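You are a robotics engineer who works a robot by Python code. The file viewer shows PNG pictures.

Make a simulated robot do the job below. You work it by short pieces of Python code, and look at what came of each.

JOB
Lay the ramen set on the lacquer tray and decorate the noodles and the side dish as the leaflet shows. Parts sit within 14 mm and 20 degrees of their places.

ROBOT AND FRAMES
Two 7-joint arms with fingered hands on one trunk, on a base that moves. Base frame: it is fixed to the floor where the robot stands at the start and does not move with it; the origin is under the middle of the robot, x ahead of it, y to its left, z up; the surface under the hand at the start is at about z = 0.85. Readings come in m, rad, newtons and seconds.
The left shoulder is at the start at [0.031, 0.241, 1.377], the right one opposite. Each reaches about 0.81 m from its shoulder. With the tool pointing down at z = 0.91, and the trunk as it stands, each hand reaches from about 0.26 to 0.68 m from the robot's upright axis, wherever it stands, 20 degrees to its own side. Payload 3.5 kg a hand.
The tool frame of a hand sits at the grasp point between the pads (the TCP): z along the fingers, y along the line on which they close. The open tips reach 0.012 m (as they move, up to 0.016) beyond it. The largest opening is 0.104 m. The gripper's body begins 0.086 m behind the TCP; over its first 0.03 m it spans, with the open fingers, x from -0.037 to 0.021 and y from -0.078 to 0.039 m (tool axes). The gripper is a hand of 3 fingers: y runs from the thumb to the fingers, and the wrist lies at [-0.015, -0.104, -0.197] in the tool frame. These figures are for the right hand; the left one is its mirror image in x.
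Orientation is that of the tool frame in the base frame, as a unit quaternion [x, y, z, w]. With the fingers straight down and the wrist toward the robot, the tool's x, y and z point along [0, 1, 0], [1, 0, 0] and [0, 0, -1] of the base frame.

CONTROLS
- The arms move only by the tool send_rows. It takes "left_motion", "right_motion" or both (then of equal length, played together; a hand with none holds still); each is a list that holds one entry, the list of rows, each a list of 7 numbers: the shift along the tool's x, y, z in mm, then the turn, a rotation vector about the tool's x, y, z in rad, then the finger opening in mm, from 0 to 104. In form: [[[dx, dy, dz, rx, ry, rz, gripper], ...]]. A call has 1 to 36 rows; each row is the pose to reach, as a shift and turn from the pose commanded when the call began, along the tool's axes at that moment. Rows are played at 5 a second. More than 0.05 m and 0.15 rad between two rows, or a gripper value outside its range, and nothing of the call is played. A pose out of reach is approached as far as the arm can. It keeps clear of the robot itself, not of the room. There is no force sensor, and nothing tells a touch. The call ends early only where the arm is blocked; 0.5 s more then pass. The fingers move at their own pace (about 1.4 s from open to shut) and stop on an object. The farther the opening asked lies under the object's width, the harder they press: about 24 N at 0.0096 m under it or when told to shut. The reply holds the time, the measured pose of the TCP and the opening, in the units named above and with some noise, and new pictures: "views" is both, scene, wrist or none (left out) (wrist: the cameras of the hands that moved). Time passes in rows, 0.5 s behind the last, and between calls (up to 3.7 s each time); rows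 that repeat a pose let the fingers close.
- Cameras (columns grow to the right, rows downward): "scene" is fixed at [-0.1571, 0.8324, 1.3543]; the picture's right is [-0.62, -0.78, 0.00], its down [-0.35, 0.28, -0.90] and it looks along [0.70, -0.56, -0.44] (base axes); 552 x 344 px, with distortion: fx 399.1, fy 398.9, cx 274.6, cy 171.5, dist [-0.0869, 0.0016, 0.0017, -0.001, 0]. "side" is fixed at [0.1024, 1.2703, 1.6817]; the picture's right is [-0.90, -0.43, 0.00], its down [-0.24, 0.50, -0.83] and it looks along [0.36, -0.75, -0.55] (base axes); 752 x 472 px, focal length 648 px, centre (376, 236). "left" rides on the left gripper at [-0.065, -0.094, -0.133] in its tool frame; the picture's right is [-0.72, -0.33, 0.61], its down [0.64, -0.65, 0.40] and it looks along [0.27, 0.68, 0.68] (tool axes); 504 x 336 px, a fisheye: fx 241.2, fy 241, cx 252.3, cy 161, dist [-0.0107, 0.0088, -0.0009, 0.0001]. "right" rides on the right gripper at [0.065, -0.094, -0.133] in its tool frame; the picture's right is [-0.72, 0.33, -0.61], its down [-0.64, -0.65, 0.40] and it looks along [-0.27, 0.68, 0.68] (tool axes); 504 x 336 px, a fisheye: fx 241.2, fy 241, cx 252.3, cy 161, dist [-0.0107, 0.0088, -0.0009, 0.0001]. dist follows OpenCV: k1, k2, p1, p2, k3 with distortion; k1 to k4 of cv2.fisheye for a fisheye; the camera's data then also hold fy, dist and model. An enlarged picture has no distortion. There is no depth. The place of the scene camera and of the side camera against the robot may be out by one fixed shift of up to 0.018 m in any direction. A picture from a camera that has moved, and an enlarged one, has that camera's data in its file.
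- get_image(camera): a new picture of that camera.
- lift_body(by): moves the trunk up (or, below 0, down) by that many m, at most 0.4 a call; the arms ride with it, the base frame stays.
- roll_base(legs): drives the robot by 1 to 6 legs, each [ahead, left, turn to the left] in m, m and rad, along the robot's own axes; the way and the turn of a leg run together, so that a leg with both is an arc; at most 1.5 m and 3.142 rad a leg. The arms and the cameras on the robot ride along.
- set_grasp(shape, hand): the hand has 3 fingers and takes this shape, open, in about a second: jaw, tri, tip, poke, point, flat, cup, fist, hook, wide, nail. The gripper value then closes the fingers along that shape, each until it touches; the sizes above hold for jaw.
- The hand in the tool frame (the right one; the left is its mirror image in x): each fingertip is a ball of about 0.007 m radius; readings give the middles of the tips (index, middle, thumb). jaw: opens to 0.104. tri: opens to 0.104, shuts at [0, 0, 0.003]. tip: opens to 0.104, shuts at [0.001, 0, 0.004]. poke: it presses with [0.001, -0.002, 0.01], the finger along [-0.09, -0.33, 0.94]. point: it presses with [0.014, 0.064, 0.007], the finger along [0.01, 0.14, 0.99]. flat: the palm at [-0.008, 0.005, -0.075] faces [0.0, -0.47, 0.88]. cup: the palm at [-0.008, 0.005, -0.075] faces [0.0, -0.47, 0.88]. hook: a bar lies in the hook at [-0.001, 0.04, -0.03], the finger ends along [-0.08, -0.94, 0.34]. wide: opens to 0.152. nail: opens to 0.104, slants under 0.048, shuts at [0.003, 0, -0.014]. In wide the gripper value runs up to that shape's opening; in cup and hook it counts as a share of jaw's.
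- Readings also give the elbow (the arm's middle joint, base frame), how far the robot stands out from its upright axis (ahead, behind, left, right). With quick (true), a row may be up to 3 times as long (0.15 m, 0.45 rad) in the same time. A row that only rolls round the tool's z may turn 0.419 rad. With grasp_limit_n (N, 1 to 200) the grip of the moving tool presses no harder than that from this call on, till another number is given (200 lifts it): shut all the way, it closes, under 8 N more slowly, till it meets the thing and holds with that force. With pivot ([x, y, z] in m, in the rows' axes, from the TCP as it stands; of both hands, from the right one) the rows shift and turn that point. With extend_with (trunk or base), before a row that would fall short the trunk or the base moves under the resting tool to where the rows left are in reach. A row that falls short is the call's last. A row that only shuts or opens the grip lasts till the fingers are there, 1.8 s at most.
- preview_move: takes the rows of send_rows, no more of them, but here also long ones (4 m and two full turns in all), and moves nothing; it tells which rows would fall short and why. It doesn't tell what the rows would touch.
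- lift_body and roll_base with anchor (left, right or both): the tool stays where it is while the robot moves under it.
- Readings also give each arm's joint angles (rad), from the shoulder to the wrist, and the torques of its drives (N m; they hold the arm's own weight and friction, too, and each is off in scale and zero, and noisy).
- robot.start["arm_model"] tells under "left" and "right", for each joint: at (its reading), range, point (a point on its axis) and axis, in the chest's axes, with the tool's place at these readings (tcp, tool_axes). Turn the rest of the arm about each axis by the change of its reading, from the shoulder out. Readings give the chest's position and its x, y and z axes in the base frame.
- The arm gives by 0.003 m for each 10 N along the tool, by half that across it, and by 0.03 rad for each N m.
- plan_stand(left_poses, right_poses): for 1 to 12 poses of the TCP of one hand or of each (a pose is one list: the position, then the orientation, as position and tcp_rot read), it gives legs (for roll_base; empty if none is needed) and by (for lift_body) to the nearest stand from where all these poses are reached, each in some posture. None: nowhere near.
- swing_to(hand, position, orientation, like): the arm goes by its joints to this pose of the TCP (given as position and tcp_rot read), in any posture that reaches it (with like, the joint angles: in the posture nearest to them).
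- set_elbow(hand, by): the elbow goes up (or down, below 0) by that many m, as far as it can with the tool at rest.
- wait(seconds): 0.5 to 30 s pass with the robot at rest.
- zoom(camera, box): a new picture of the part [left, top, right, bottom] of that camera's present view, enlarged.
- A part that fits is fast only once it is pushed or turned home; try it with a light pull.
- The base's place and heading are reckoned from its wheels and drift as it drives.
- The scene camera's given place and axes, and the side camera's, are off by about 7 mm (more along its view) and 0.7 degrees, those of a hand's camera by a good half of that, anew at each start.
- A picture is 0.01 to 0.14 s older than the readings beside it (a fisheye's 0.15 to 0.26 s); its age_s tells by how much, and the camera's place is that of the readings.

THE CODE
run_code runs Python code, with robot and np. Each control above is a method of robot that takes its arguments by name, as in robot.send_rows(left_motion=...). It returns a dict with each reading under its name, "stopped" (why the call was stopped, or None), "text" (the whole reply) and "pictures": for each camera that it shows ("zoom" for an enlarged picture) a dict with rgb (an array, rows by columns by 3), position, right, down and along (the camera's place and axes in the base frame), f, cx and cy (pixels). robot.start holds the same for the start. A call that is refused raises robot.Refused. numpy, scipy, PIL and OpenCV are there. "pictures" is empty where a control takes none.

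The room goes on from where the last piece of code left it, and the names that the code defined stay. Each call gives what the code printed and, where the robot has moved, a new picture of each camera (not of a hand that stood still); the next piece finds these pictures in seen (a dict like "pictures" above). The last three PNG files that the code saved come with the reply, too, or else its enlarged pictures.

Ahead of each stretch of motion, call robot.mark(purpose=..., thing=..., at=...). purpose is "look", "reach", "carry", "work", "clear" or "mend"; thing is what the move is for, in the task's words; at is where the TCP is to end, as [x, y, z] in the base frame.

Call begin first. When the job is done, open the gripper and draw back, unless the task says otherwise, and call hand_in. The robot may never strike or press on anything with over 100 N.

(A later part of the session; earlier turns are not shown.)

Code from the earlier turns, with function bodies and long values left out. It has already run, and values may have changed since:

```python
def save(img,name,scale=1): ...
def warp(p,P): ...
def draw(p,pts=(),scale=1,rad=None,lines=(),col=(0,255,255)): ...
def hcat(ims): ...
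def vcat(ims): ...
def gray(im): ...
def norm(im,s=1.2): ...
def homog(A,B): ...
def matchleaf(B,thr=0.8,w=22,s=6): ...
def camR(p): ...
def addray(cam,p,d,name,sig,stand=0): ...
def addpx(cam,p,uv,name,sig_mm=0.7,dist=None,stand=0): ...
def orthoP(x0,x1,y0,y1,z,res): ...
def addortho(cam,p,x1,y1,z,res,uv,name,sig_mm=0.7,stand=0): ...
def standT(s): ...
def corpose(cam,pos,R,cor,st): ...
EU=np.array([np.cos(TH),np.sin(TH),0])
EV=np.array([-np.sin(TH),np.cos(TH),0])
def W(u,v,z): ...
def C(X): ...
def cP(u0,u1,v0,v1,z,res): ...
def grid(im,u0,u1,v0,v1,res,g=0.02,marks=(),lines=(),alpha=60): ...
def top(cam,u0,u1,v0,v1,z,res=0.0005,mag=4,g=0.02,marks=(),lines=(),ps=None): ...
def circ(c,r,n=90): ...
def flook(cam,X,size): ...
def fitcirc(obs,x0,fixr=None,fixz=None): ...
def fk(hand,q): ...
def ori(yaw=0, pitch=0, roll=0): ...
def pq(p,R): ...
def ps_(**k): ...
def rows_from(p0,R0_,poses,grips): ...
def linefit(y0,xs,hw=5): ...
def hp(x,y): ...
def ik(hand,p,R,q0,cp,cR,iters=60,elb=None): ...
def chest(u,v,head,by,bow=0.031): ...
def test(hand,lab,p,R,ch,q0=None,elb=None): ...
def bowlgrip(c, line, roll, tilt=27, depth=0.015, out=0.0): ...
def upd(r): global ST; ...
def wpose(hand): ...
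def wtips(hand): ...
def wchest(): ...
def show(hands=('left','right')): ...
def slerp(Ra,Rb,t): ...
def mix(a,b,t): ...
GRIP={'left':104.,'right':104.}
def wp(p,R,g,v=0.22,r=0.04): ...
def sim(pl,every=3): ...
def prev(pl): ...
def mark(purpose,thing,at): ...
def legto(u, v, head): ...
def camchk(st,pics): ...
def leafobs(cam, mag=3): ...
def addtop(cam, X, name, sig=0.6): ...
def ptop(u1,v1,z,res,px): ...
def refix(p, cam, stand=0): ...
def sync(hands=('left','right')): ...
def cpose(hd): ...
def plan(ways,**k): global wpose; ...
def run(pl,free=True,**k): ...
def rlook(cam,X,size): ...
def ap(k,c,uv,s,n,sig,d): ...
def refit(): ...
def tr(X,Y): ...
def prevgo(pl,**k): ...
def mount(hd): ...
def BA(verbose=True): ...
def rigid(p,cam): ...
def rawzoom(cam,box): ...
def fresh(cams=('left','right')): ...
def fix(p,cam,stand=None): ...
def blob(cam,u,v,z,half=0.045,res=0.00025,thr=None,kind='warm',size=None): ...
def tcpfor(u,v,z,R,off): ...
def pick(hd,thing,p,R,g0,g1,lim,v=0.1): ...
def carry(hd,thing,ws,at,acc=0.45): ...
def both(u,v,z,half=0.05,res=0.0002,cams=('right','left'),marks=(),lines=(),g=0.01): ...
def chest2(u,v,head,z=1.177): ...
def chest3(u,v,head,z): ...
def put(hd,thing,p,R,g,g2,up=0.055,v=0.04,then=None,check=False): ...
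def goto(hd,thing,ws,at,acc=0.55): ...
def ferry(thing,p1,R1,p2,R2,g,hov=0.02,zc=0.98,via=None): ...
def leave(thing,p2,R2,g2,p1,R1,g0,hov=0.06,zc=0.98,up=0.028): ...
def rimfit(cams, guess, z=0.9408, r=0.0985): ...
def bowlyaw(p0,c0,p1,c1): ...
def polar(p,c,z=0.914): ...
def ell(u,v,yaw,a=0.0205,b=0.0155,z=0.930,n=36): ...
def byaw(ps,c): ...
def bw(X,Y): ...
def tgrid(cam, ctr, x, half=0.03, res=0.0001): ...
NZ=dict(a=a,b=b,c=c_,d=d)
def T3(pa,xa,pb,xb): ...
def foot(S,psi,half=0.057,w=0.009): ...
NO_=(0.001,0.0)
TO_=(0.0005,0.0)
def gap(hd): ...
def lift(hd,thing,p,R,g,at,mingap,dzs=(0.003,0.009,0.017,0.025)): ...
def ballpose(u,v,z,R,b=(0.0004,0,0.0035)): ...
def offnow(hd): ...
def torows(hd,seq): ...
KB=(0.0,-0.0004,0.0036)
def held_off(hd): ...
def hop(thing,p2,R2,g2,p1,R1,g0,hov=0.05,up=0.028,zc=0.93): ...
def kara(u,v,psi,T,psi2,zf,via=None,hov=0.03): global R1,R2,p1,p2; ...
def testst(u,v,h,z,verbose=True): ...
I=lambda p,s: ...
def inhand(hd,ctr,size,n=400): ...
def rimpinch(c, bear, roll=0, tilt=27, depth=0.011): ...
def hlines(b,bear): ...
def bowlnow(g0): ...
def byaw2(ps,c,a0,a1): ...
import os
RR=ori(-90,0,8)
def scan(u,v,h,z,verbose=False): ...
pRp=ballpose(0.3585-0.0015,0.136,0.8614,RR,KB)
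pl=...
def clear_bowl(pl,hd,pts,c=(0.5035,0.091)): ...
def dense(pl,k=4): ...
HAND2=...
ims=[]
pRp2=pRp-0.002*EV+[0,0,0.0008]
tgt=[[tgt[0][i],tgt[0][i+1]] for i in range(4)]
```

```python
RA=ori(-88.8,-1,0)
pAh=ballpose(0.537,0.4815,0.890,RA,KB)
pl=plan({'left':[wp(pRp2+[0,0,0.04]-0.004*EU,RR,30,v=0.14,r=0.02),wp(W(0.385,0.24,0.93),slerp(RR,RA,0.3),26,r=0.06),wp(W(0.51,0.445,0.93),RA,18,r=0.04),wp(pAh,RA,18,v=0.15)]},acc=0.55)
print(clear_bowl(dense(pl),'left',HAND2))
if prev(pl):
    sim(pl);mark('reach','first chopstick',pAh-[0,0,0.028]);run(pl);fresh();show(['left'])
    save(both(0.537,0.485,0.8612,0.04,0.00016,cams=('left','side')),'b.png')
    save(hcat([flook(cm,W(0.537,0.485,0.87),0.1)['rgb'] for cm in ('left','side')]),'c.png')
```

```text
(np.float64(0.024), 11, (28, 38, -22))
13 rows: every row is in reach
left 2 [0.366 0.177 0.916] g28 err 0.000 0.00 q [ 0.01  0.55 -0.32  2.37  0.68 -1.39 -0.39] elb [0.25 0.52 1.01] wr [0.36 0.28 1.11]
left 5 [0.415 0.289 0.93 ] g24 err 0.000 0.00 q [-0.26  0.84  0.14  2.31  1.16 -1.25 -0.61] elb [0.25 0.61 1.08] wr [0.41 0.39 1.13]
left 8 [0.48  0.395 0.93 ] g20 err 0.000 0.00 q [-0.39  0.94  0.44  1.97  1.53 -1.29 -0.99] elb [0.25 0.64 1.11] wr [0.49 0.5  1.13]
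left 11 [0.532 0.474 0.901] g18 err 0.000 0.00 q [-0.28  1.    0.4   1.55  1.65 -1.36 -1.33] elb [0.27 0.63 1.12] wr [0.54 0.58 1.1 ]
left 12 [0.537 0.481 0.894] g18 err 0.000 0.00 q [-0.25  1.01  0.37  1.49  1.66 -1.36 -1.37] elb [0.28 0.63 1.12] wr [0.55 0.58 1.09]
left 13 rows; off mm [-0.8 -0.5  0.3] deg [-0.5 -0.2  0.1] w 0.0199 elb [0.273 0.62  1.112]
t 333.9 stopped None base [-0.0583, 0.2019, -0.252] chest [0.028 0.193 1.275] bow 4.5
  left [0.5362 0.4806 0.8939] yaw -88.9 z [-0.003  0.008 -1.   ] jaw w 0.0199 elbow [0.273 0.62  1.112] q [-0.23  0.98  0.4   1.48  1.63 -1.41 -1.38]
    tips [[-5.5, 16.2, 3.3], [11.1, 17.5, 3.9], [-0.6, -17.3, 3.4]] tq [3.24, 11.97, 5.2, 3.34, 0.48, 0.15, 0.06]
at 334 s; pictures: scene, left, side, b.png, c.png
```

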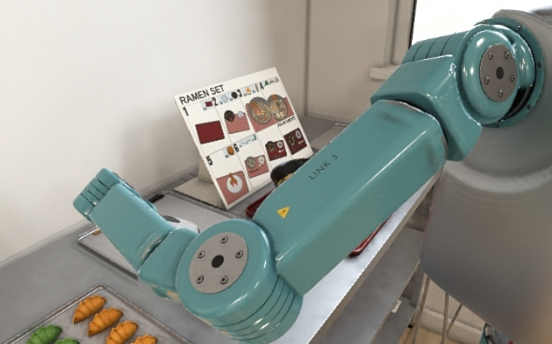

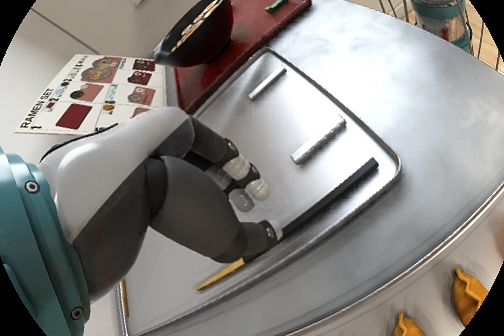

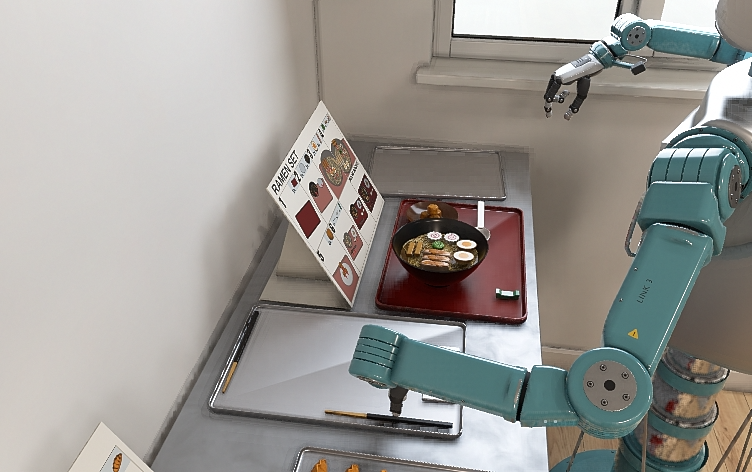

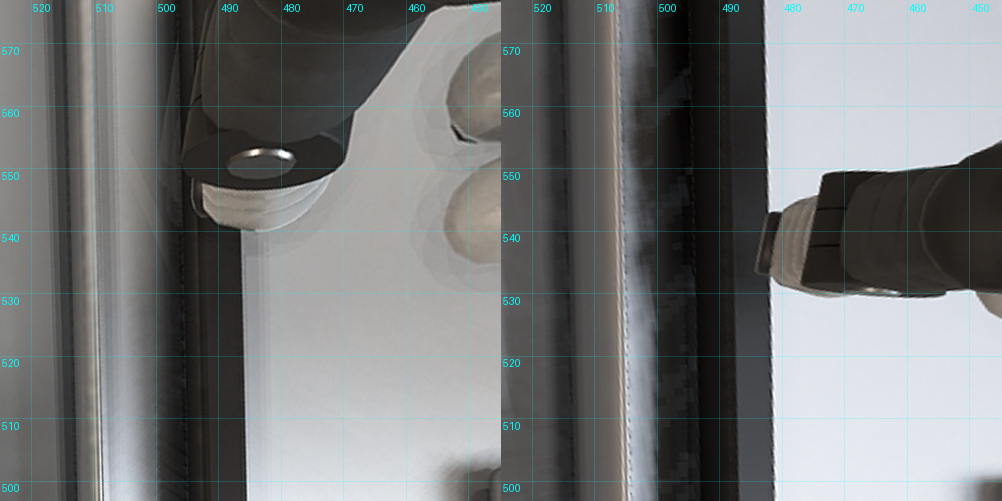

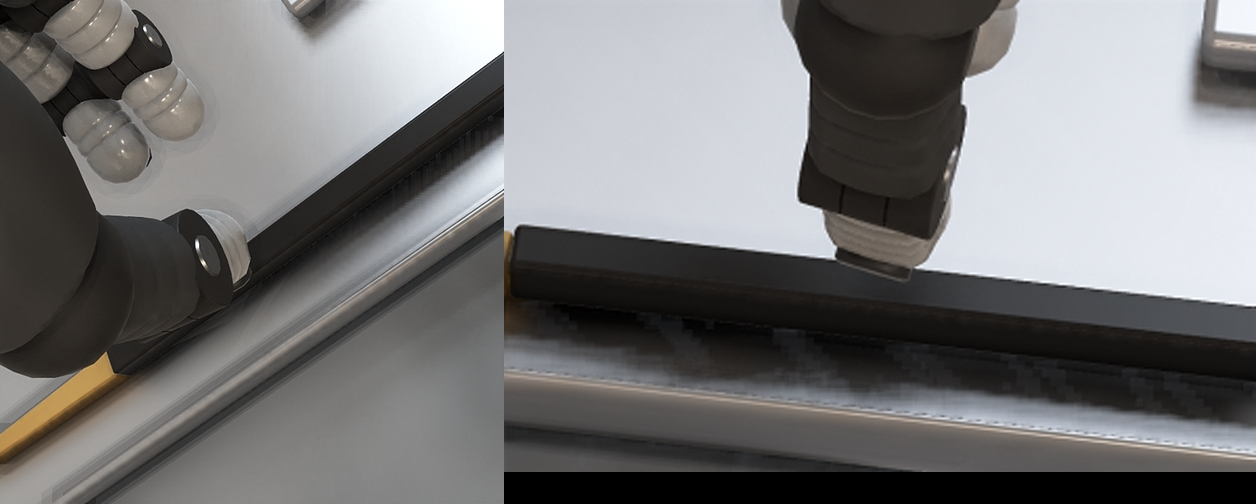

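```python
p,R=wpose('left');T_=wtips('left');print(np.round([C(t) for t in T_],4),np.round(C(cpose('left')[0]),4))
def ballring(pic,X,r):
    d=X-pic['position'];d/=np.linalg.norm(d);a=np.cross(d,[0,0,1]);a/=np.linalg.norm(a);b=np.cross(d,a)
    P=[X+r*(np.cos(t)*a+np.sin(t)*b) for t in np.linspace(0,2*np.pi,25)];return [[P[i],P[i+1]] for i in range(24)]
ims=[]
for cm in ('left','side','right'):
    pic=flook(cm,W(0.537,0.485,0.88),0.085);ls=[]
    for t,r_ in zip(T_,(0.0072,0.0072,0.0083)):ls+=ballring(pic,t,r_)
    ls+=[[W(0.50,0.4813+dv,0.8612),W(0.5856,0.483+dv,0.8612)] for dv in (0,0.0072)]
    ims.append(draw(pic,[],1,lines=ls))
save(hcat(ims),'a.png')
```

```text
[[0.531  0.4643 0.8905]
 [0.5477 0.4633 0.8898]
 [0.5353 0.4979 0.8906]] [0.5368 0.4809 0.8937]
at 334 s; pictures: a.png
```

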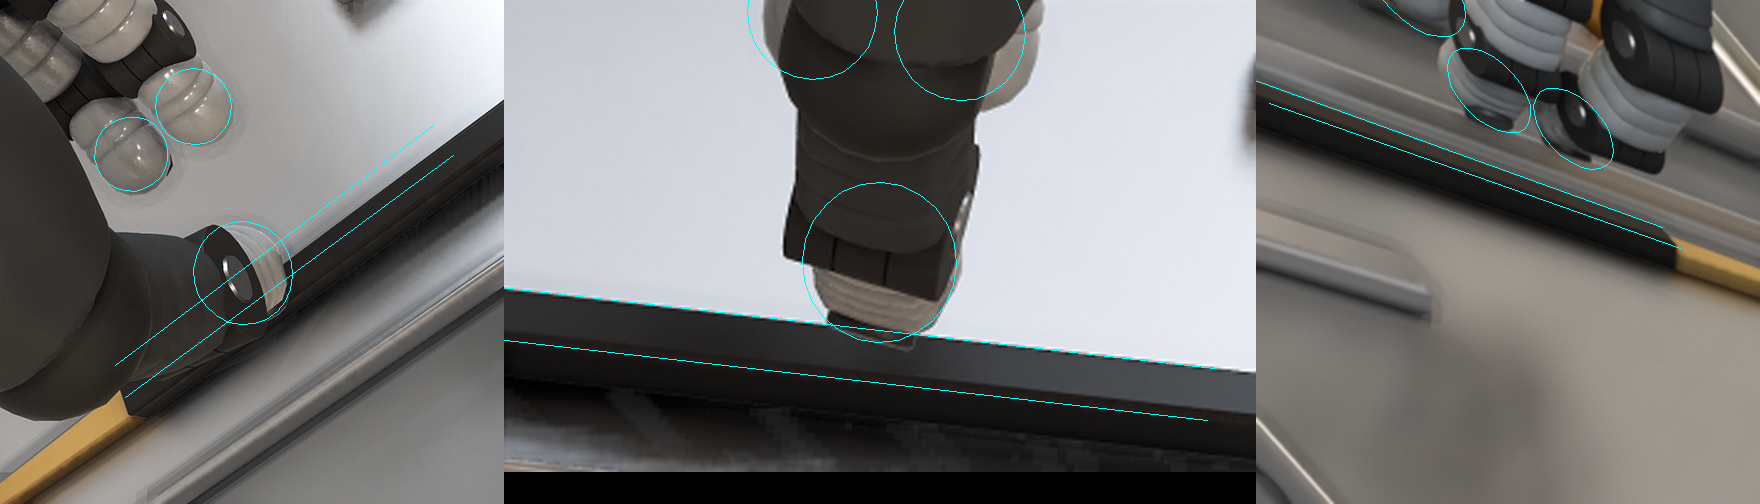

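```python
rows=[(ballpose(0.537,v_,z_,RA,KB),RA,18.) for v_,z_ in ((0.4817,0.884),(0.4817,0.875),(0.4812,0.869),(0.4797,0.865),(0.4765,0.8622),(0.4735,0.8605))]
pA=rows[-1][0];rows+=[(pA,RA,0.)]
mark('reach','first chopstick',pA);run({'left':rows},free=False,grasp_limit_n=8);show(['left']);print(gap('left'))
fresh()
save(hcat([flook(cm,W(0.537,0.475,0.862),0.085)['rgb'] for cm in ('left','side','right')]),'a.png')
```

```text
left 7 rows; off mm [ 1.5 -0.5  3.1] deg [-0.4 -0.   0.1] w 0.0052 elb [0.277 0.615 1.103]
t 336.1 stopped None base [-0.0583, 0.2019, -0.252] chest [0.028 0.193 1.275] bow 4.5
  left [0.5385 0.4726 0.8672] yaw -88.9 z [-0.001  0.01  -1.   ] jaw w 0.0052 elbow [0.277 0.615 1.103] q [-0.17  0.94  0.32  1.43  1.59 -1.37 -1.42]
    tips [[-6.3, 8.9, 3.2], [11.1, 9.0, 3.5], [0.6, -13.2, 4.0]] tq [2.12, 9.41, 3.47, 3.13, 0.31, 0.21, 0.02]
22.1
at 336 s; pictures: scene, left, side, a.png
```

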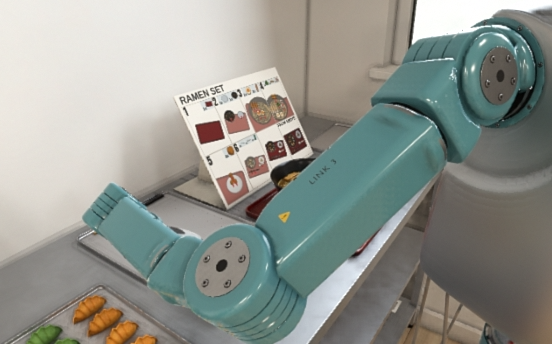

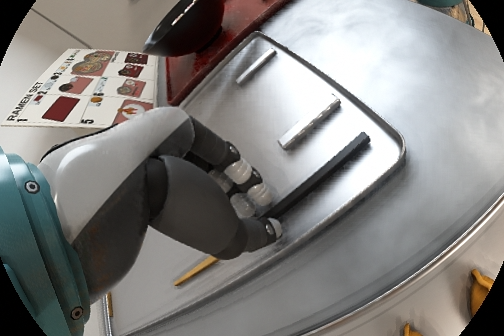

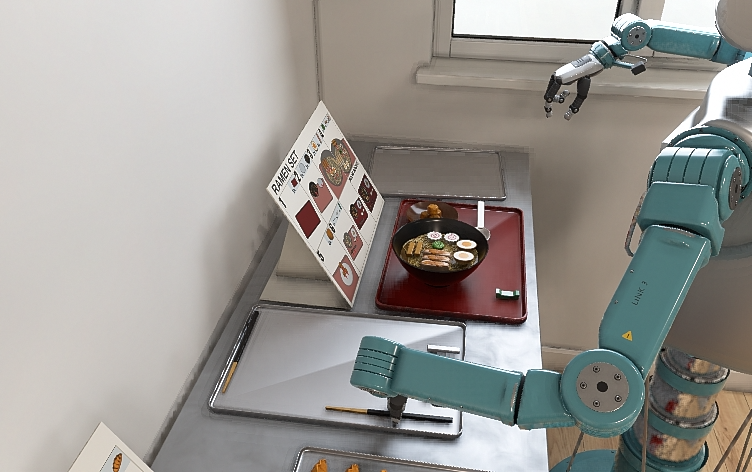

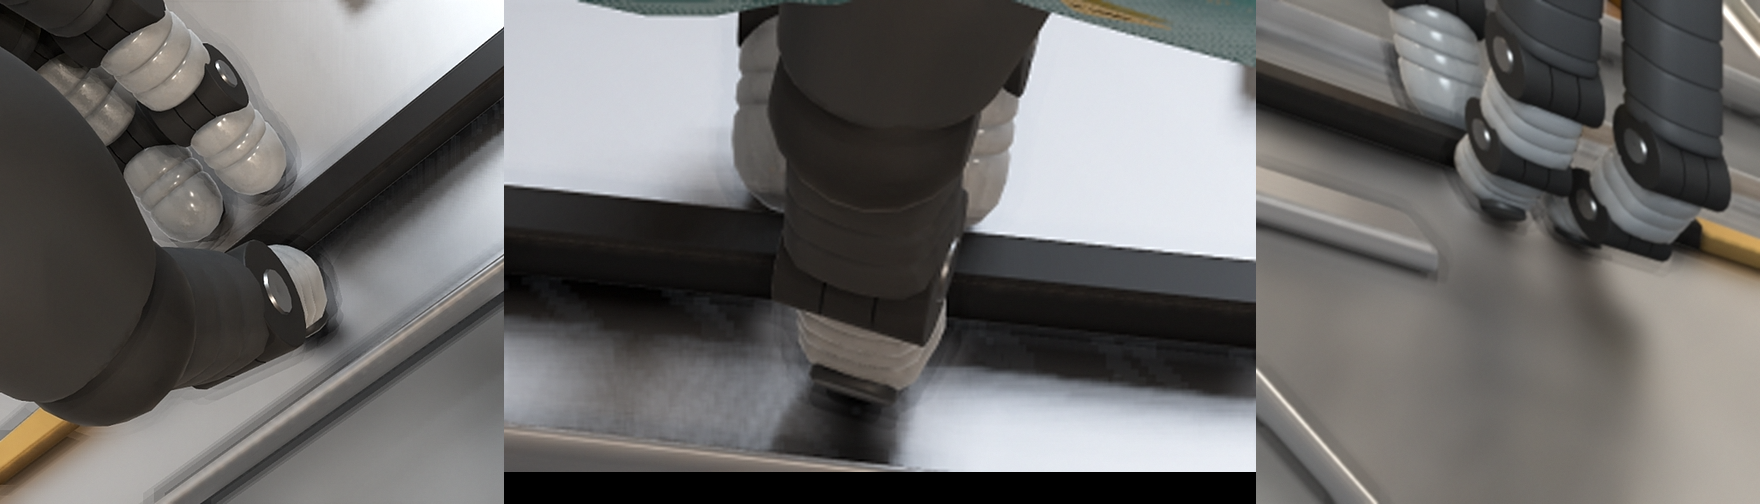

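```python
pAt=W(0.364,0.057,0.871)
mark('carry','first chopstick',pAt)
r=run({'left':[(pA+[0,0,dz],RA,0.) for dz in (0.0012,0.0024,0.0045,0.009,0.014,0.018)]},free=False,grasp_limit_n=3);show(['left']);print(gap('left'))
fresh()
save(hcat([flook(cm,W(0.537,0.475,0.875),0.085)['rgb'] for cm in ('left','side','right')]),'a.png')
save(hcat([flook(cm,W(0.55,0.475,0.875),0.25)['rgb'] for cm in ('side','right')]),'b.png')
```

```text
left 6 rows; off mm [ 0.4 -1.6 -1.4] deg [-0.2 -0.1 -0. ] w 0.0 elb [0.277 0.618 1.105]
t 337.8 stopped None base [-0.0583, 0.2019, -0.252] chest [0.029 0.193 1.275] bow 4.5
  left [0.5374 0.4714 0.8807] yaw -88.8 z [-0.002  0.014 -1.   ] jaw w 0.0 elbow [0.277 0.618 1.105] q [-0.19  0.96  0.35  1.47  1.6  -1.38 -1.38]
    tips [[-6.8, 6.0, 3.7], [10.9, 5.5, 2.6], [0.1, -7.5, 1.5]] tq [3.64, 11.6, 5.53, 3.39, 0.57, 0.09, -0.01]
13.5
at 338 s; pictures: scene, left, side, a.png, b.png
```

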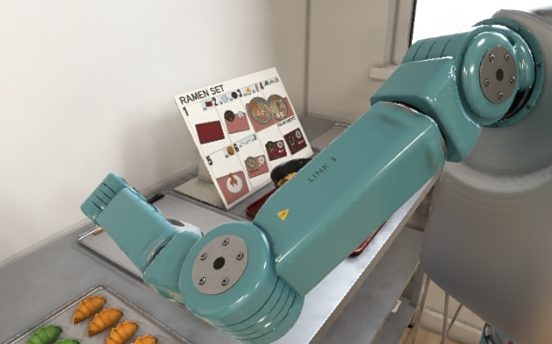

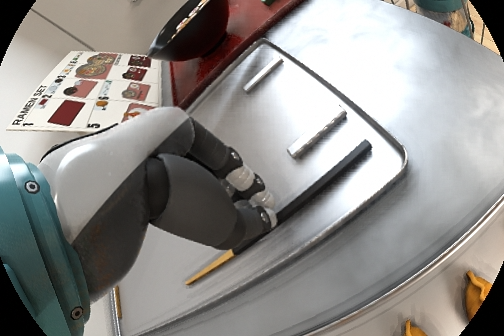

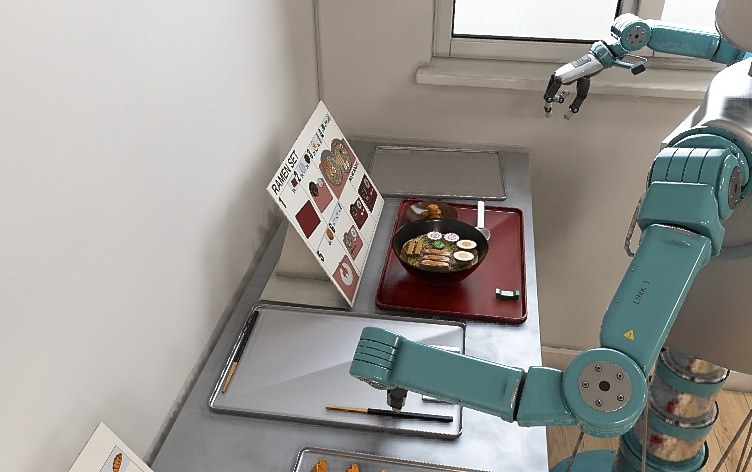

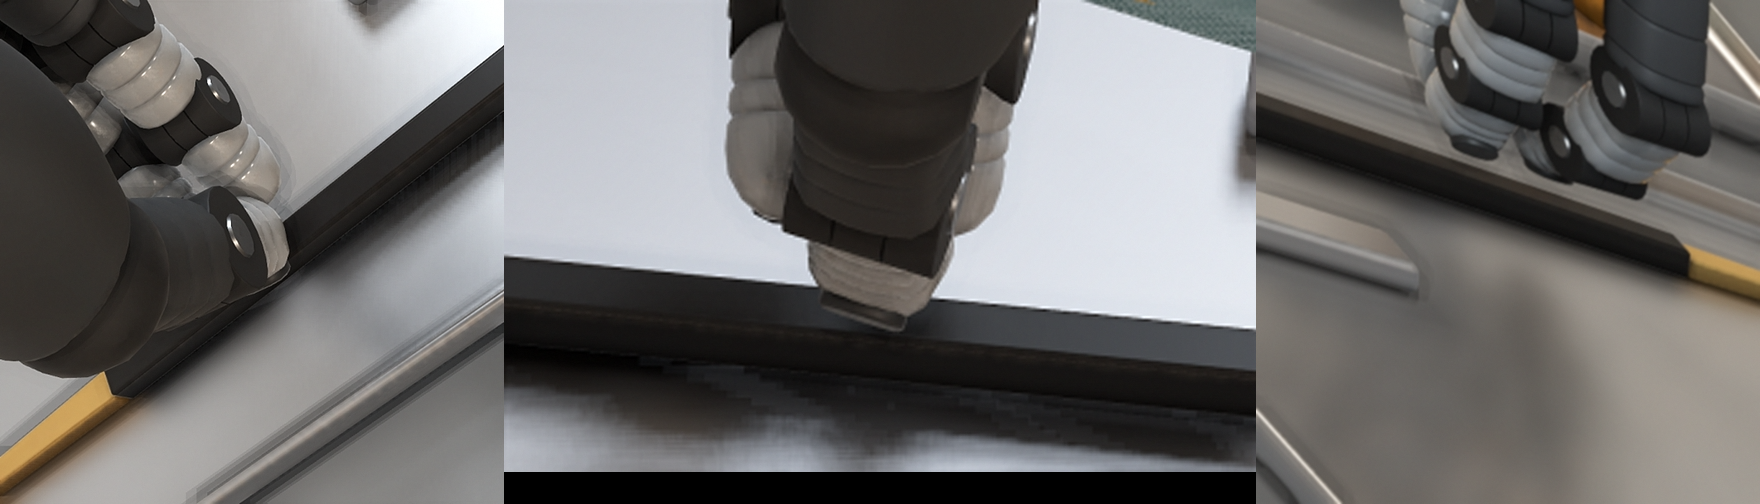

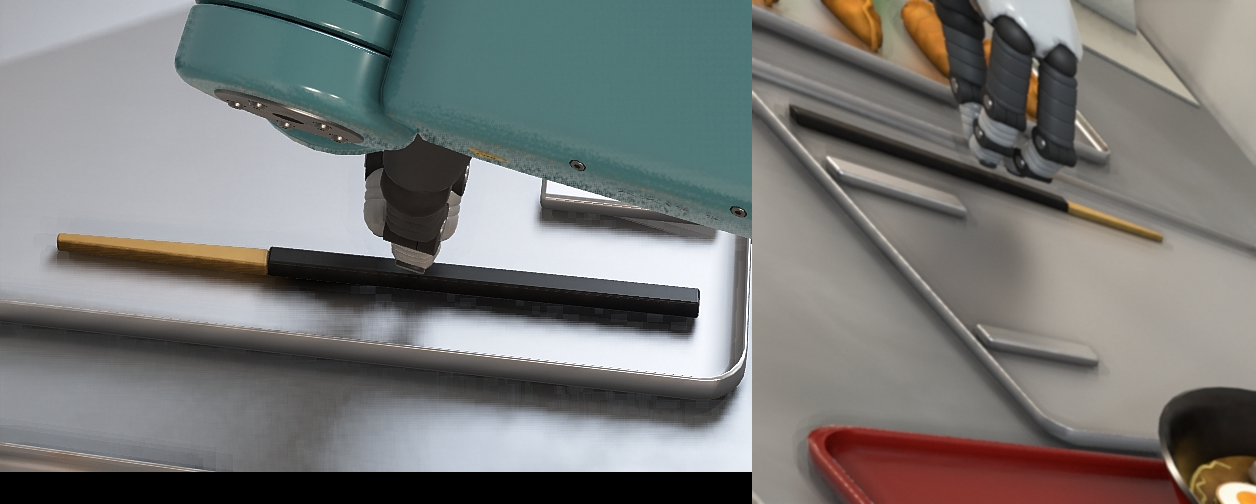

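```python
print({k:(list(v.keys()) if isinstance(v,dict) else type(v)) for k,v in NZ.items()}.keys())
ims=[v['rgb'] for k,v in NZ.items()]
save(vcat([hcat(ims[:2]),hcat(ims[2:])]),'a.png')
print(len(os.listdir('pics')))
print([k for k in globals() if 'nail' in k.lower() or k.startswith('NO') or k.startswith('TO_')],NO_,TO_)
```

```text
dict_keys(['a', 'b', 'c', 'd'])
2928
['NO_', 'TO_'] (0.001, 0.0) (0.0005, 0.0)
at 338 s; pictures: a.png
```

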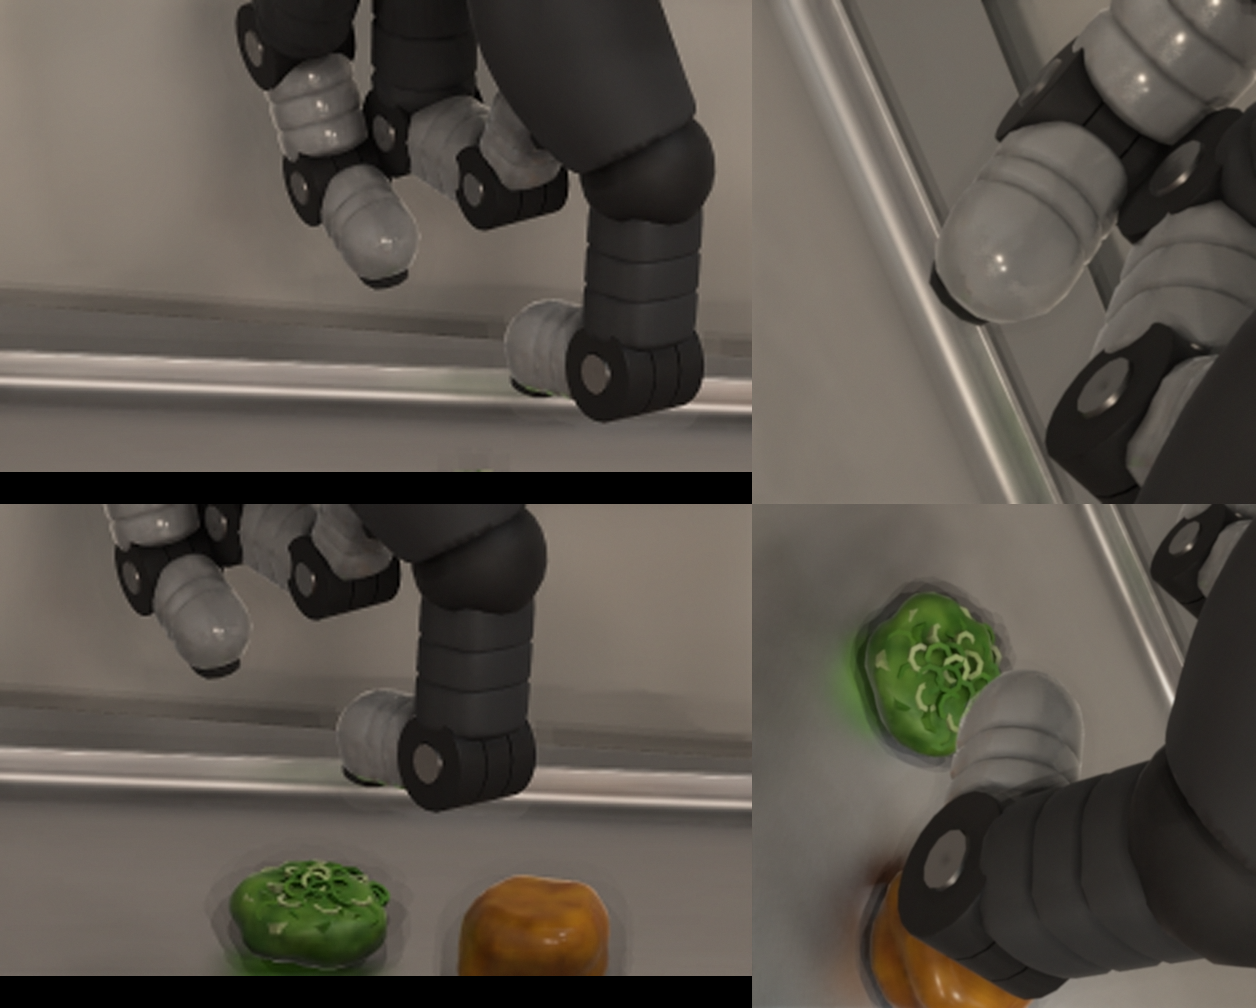

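```python
def topv(cm,u0,u1,v0,v1,z,res=0.0003,g=0.01,lines=()):
    p=flook(cm,W((u0+u1)/2,(v0+v1)/2,z),max(u1-u0,v1-v0)*1.25)
    return grid(warp(p,cP(u0,u1,v0,v1,z,res))[0],u0,u1,v0,v1,res,g,(),lines,alpha=45)
save(hcat([topv(cm,0.43,0.67,0.40,0.52,0.8612) for cm in ('side','right')]),'a.png')
```

```text
at 338 s; pictures: a.png
```

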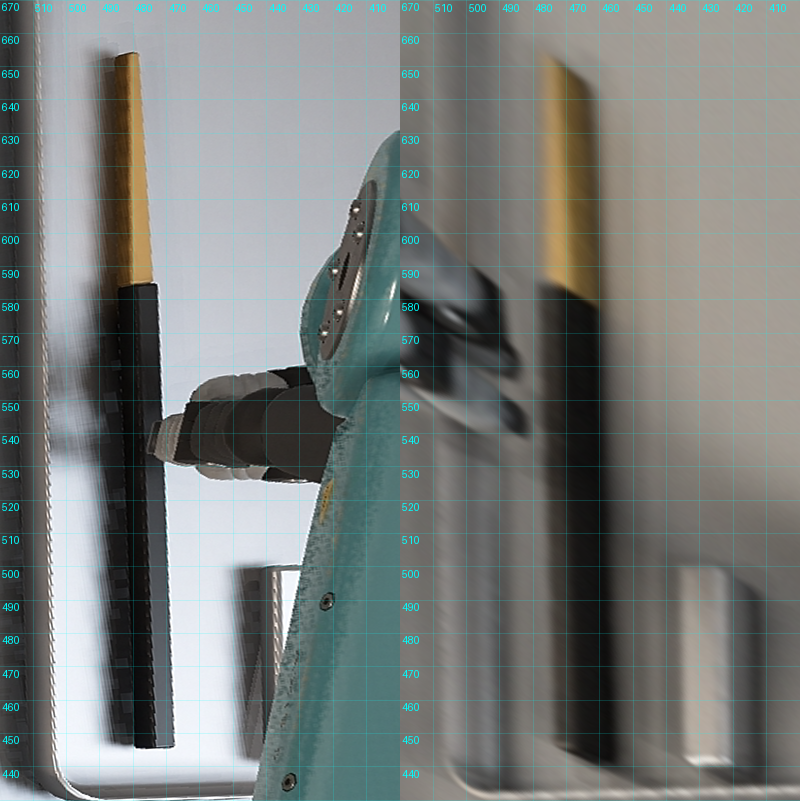

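```python
RA2=ori(-90,0,0)
seq=[(0.4735,0.8775,17),(0.4735,0.870,17),(0.4732,0.8645,17),(0.470,0.8632,9),(0.463,0.8632,9),(0.455,0.8632,9),(0.449,0.8632,9),(0.447,0.8632,9),(0.447,0.868,16),(0.447,0.878,16),(0.447,0.886,16)]
rows=[(ballpose(0.537,v_,z_,RA2,KB),RA2,float(g_)) for v_,z_,g_ in seq]
mark('mend','first chopstick',rows[7][0]);run({'left':rows},free=False,grasp_limit_n=5)
fresh();show(['left'])
save(hcat([topv(cm,0.43,0.67,0.40,0.52,0.8612) for cm in ('side','right')]),'a.png')
```

```text
left 11 rows; off mm [ 1.  -0.  -1.5] deg [ 0.1 -0.1 -0.2] w 0.0161 elb [0.282 0.616 1.104]
t 340.4 stopped None base [-0.0583, 0.2019, -0.252] chest [0.028 0.193 1.275] bow 4.5
  left [0.538  0.4466 0.8881] yaw -89.8 z [-0.002  0.002 -1.   ] jaw w 0.0161 elbow [0.282 0.616 1.104] q [-0.16  0.95  0.31  1.53  1.59 -1.38 -1.32]
    tips [[-5.8, 14.1, 3.8], [11.3, 14.9, 3.6], [0.2, -15.2, 3.8]] tq [4.24, 11.33, 5.4, 3.11, 0.61, 0.0, 0.01]
at 340 s; pictures: scene, left, side, a.png
```

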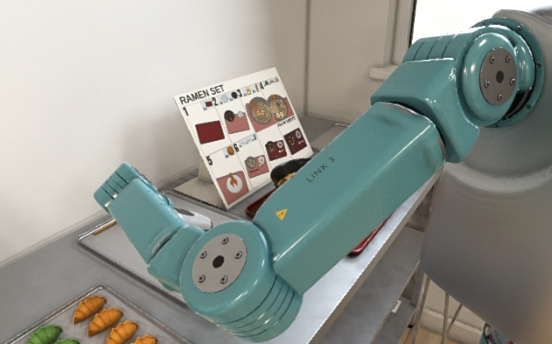

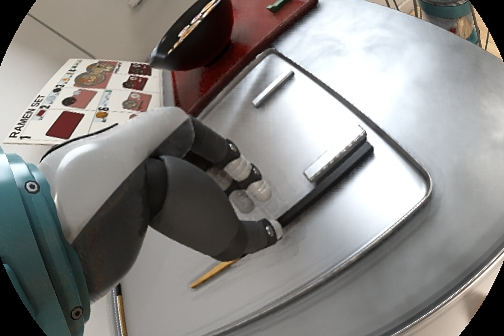

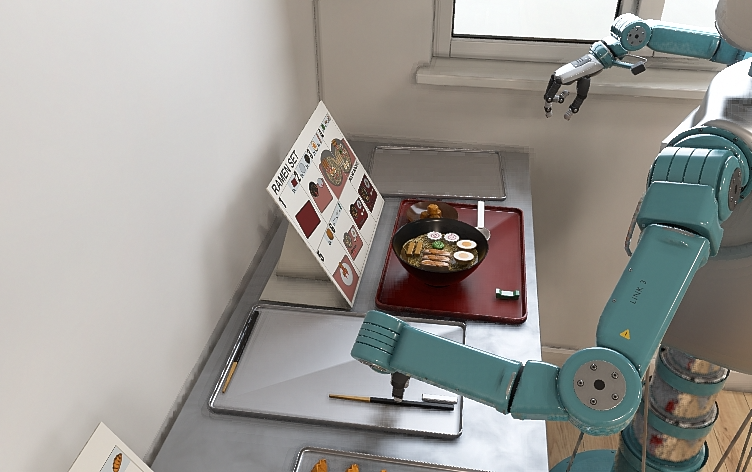

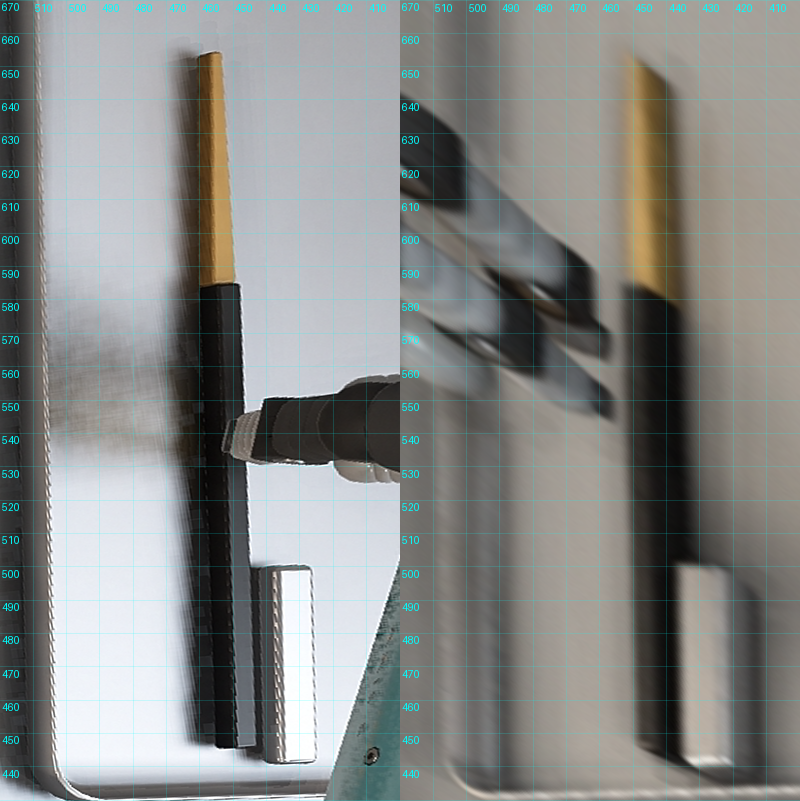

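```python
RA3=ori(-87.7,0,0)
NB=(-0.002,0.0,-0.0145)
pA3=ballpose(0.5385,0.4503,0.8615,RA3,NB)
mark('reach','first chopstick',pA3)
upd(robot.set_grasp(shape='nail',hand='left'));GRIP['left']=104.;show(['left'])
p0,R0_=cpose('left')
ph=pA3+[0,0,0.028]
rows=[(p0+(ph-p0)*s,slerp(R0_,RA3,s),18.) for s in (0.1,0.3,0.5,0.7,0.9,1.0)]
run({'left':rows},free=True);fresh();show(['left'])
T_=wtips('left');print(np.round([C(t) for t in T_],4))
ims=[]
for cm in ('left','side','right'):
    pic=flook(cm,W(0.537,0.455,0.89),0.13);ls=[]
    for t,r_ in zip(T_[[0,2]],(0.0072,0.0083)):ls+=ballring(pic,t,r_)
    ims.append(draw(pic,[],1,lines=ls))
save(hcat(ims),'a.png')
```

```text
t 341.3 stopped None base [-0.0583, 0.2019, -0.252] chest [0.029 0.193 1.275] bow 4.5
  left [0.5382 0.4467 0.8879] yaw -89.8 z [-0.004  0.003 -1.   ] nail w 0.099 elbow [0.282 0.616 1.104] q [-0.16  0.95  0.31  1.53  1.59 -1.38 -1.32]
    tips [[-0.4, 54.2, 4.3], [9.8, -3.9, -41.9], [-0.1, -58.0, 2.1]] tq [4.17, 10.72, 5.05, 3.35, 0.51, 0.07, 0.0]
left 6 rows; off mm [ 1.3  0.3 -0.5] deg [ 0.  -0.1  0.2] w 0.024 elb [0.278 0.611 1.1  ]
t 343.0 stopped None base [-0.0583, 0.2019, -0.252] chest [0.029 0.193 1.275] bow 4.5
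  left [0.5418 0.4507 0.8745] yaw -87.9 z [-0.002  0.    -1.   ] nail w 0.024 elbow [0.278 0.611 1.1  ] q [-0.15  0.93  0.3   1.48  1.58 -1.35 -1.33]
    tips [[-3.0, 14.7, -14.8], [9.0, -3.7, -49.5], [-1.3, -21.2, -15.5]] tq [4.0, 11.04, 5.1, 3.52, 0.53, 0.12, 0.0]
[[0.5394 0.4359 0.8893]
 [0.5508 0.4547 0.924 ]
 [0.5398 0.4718 0.89  ]]
at 343 s; pictures: scene, left, side, a.png
```

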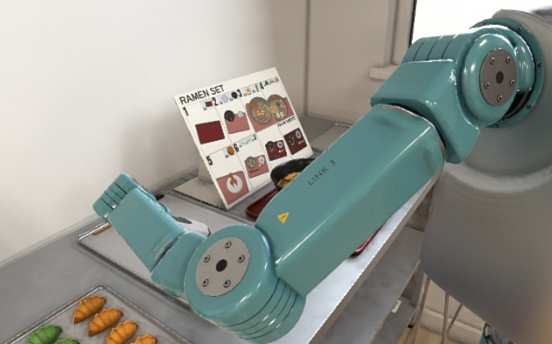

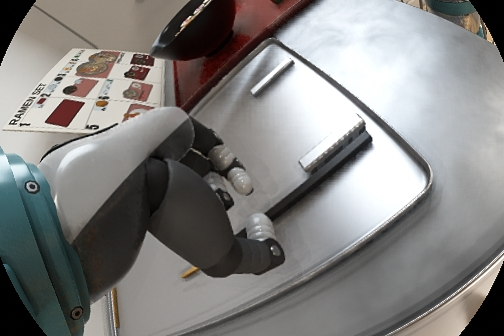

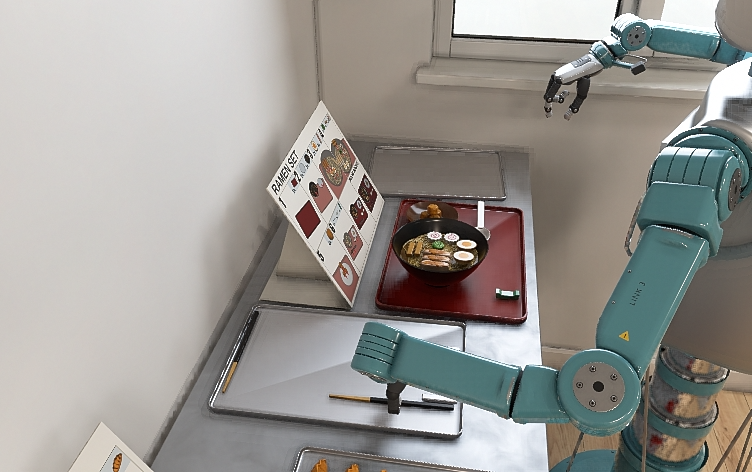

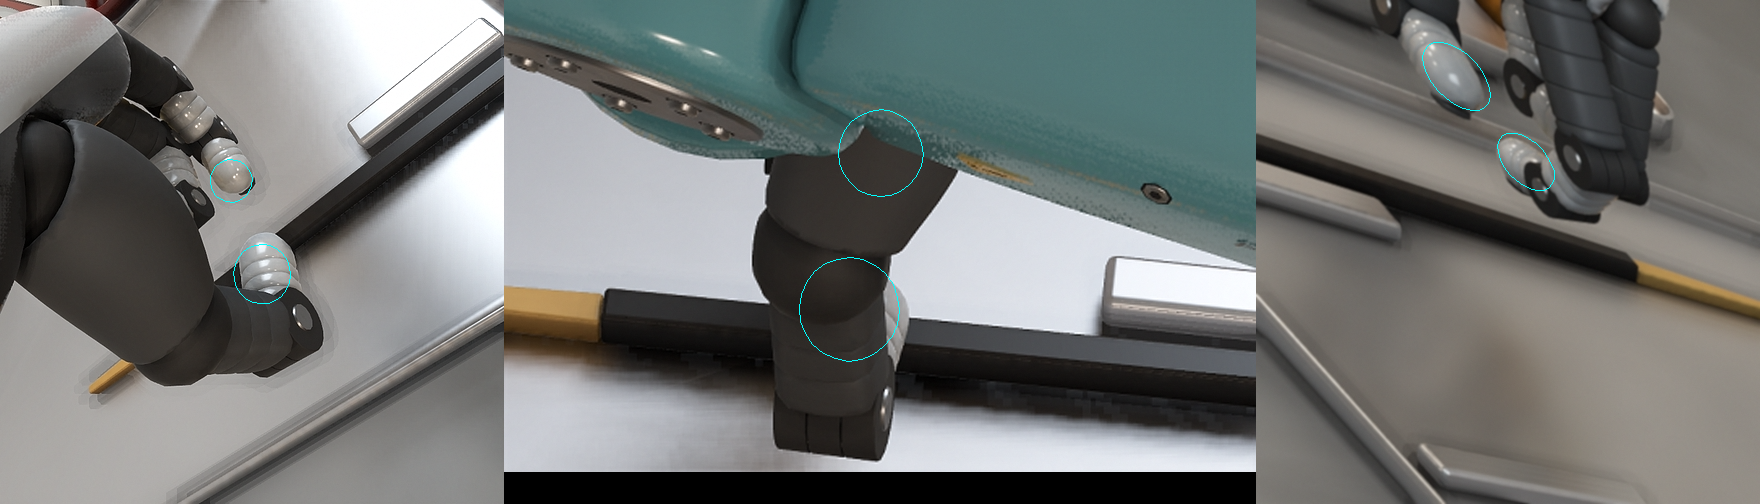

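```python
pA3=ballpose(0.538,0.4503,0.861,RA3,NB)
rows=[(pA3+[0,0,dz],RA3,18.) for dz in (0.020,0.011,0.004,0.0)]+[(pA3,RA3,0.)]
run({'left':rows},free=False,grasp_limit_n=5);fresh();show(['left']);print(gap('left'))
T_=wtips('left');print(np.round([C(t) for t in T_],4))
ims=[]
for cm in ('left','side','right'):
    pic=flook(cm,W(0.537,0.455,0.868),0.10);ls=[]
    ims.append(pic['rgb'])
save(hcat(ims),'a.png')
```

```text
left 5 rows; off mm [ 0.6 -1.   0.4] deg [ 0.  -0.1  0.2] w 0.0066 elb [0.278 0.602 1.086]
t 345.1 stopped None base [-0.0583, 0.2019, -0.252] chest [0.028 0.193 1.275] bow 4.5
  left [0.5406 0.4493 0.8469] yaw -87.9 z [-0.002  0.    -1.   ] nail w 0.0066 elbow [0.278 0.602 1.086] q [-0.11  0.9   0.24  1.41  1.55 -1.32 -1.4 ]
    tips [[-2.7, 8.8, -13.7], [8.9, -3.2, -47.7], [-2.2, -10.6, -14.9]] tq [3.15, 10.89, 4.27, 2.76, -0.01, -0.09, 0.01]
19.4
[[0.5383 0.4405 0.8606]
 [0.5495 0.4529 0.8946]
 [0.538  0.4599 0.8618]]
at 345 s; pictures: scene, left, side, a.png
```

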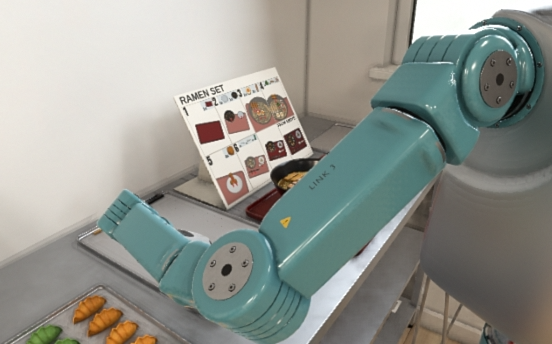

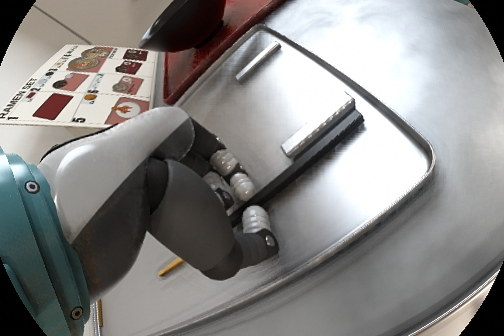

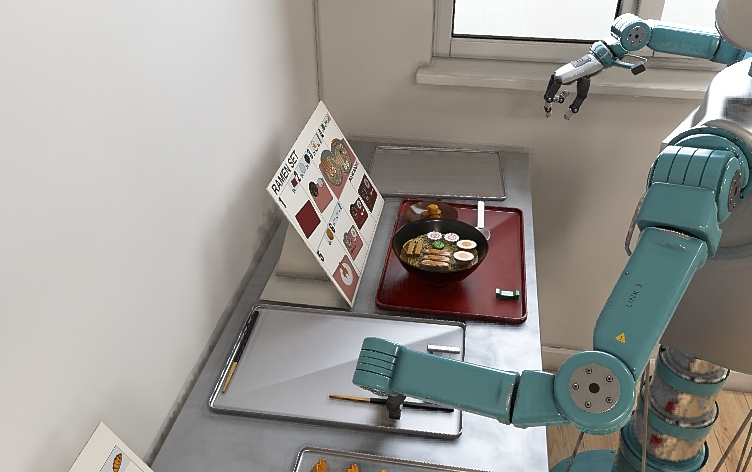

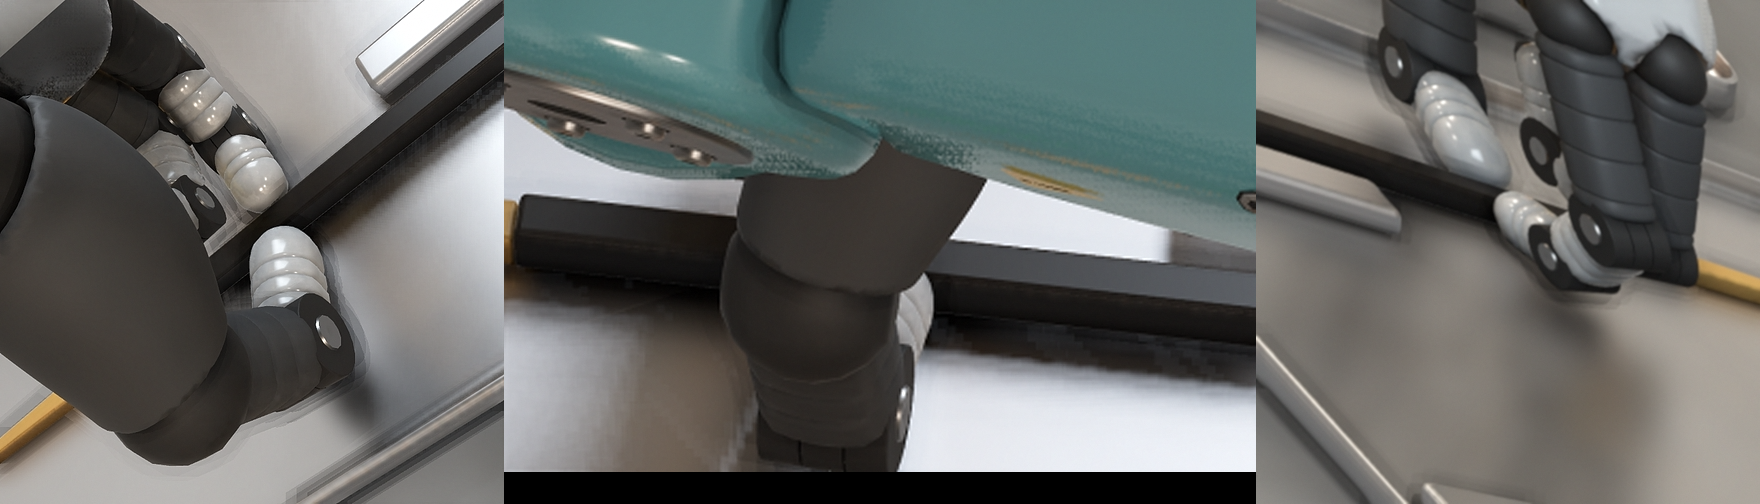

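```python
mark('carry','first chopstick',pAt)
r=run({'left':[(pA3+[0,0,dz],RA3,0.) for dz in (0.005,0.013,0.021)]},free=False);fresh();show(['left']);print(gap('left'))
save(hcat([flook(cm,W(0.537,0.455,0.885),0.10)['rgb'] for cm in ('left','side','right')]),'a.png')
save(hcat([flook(cm,W(0.55,0.45,0.875),0.25)['rgb'] for cm in ('side','right')]),'b.png')
```

```text
left 3 rows; off mm [ 0.7 -0.7 -0.7] deg [ 0.1 -0.1  0.2] w 0.004 elb [0.281 0.607 1.095]
t 346.2 stopped None base [-0.0583, 0.2019, -0.252] chest [0.029 0.193 1.275] bow 4.5
  left [0.5407 0.4496 0.8668] yaw -87.9 z [-0.002  0.002 -1.   ] nail w 0.004 elbow [0.281 0.607 1.095] q [-0.14  0.92  0.28  1.47  1.57 -1.34 -1.35]
    tips [[-3.7, 7.2, -13.9], [7.9, -2.8, -54.7], [-2.9, -10.7, -15.2]] tq [4.75, 10.64, 4.76, 3.0, 0.62, -0.02, -0.04]
17.9
at 346 s; pictures: scene, left, side, a.png, b.png
```

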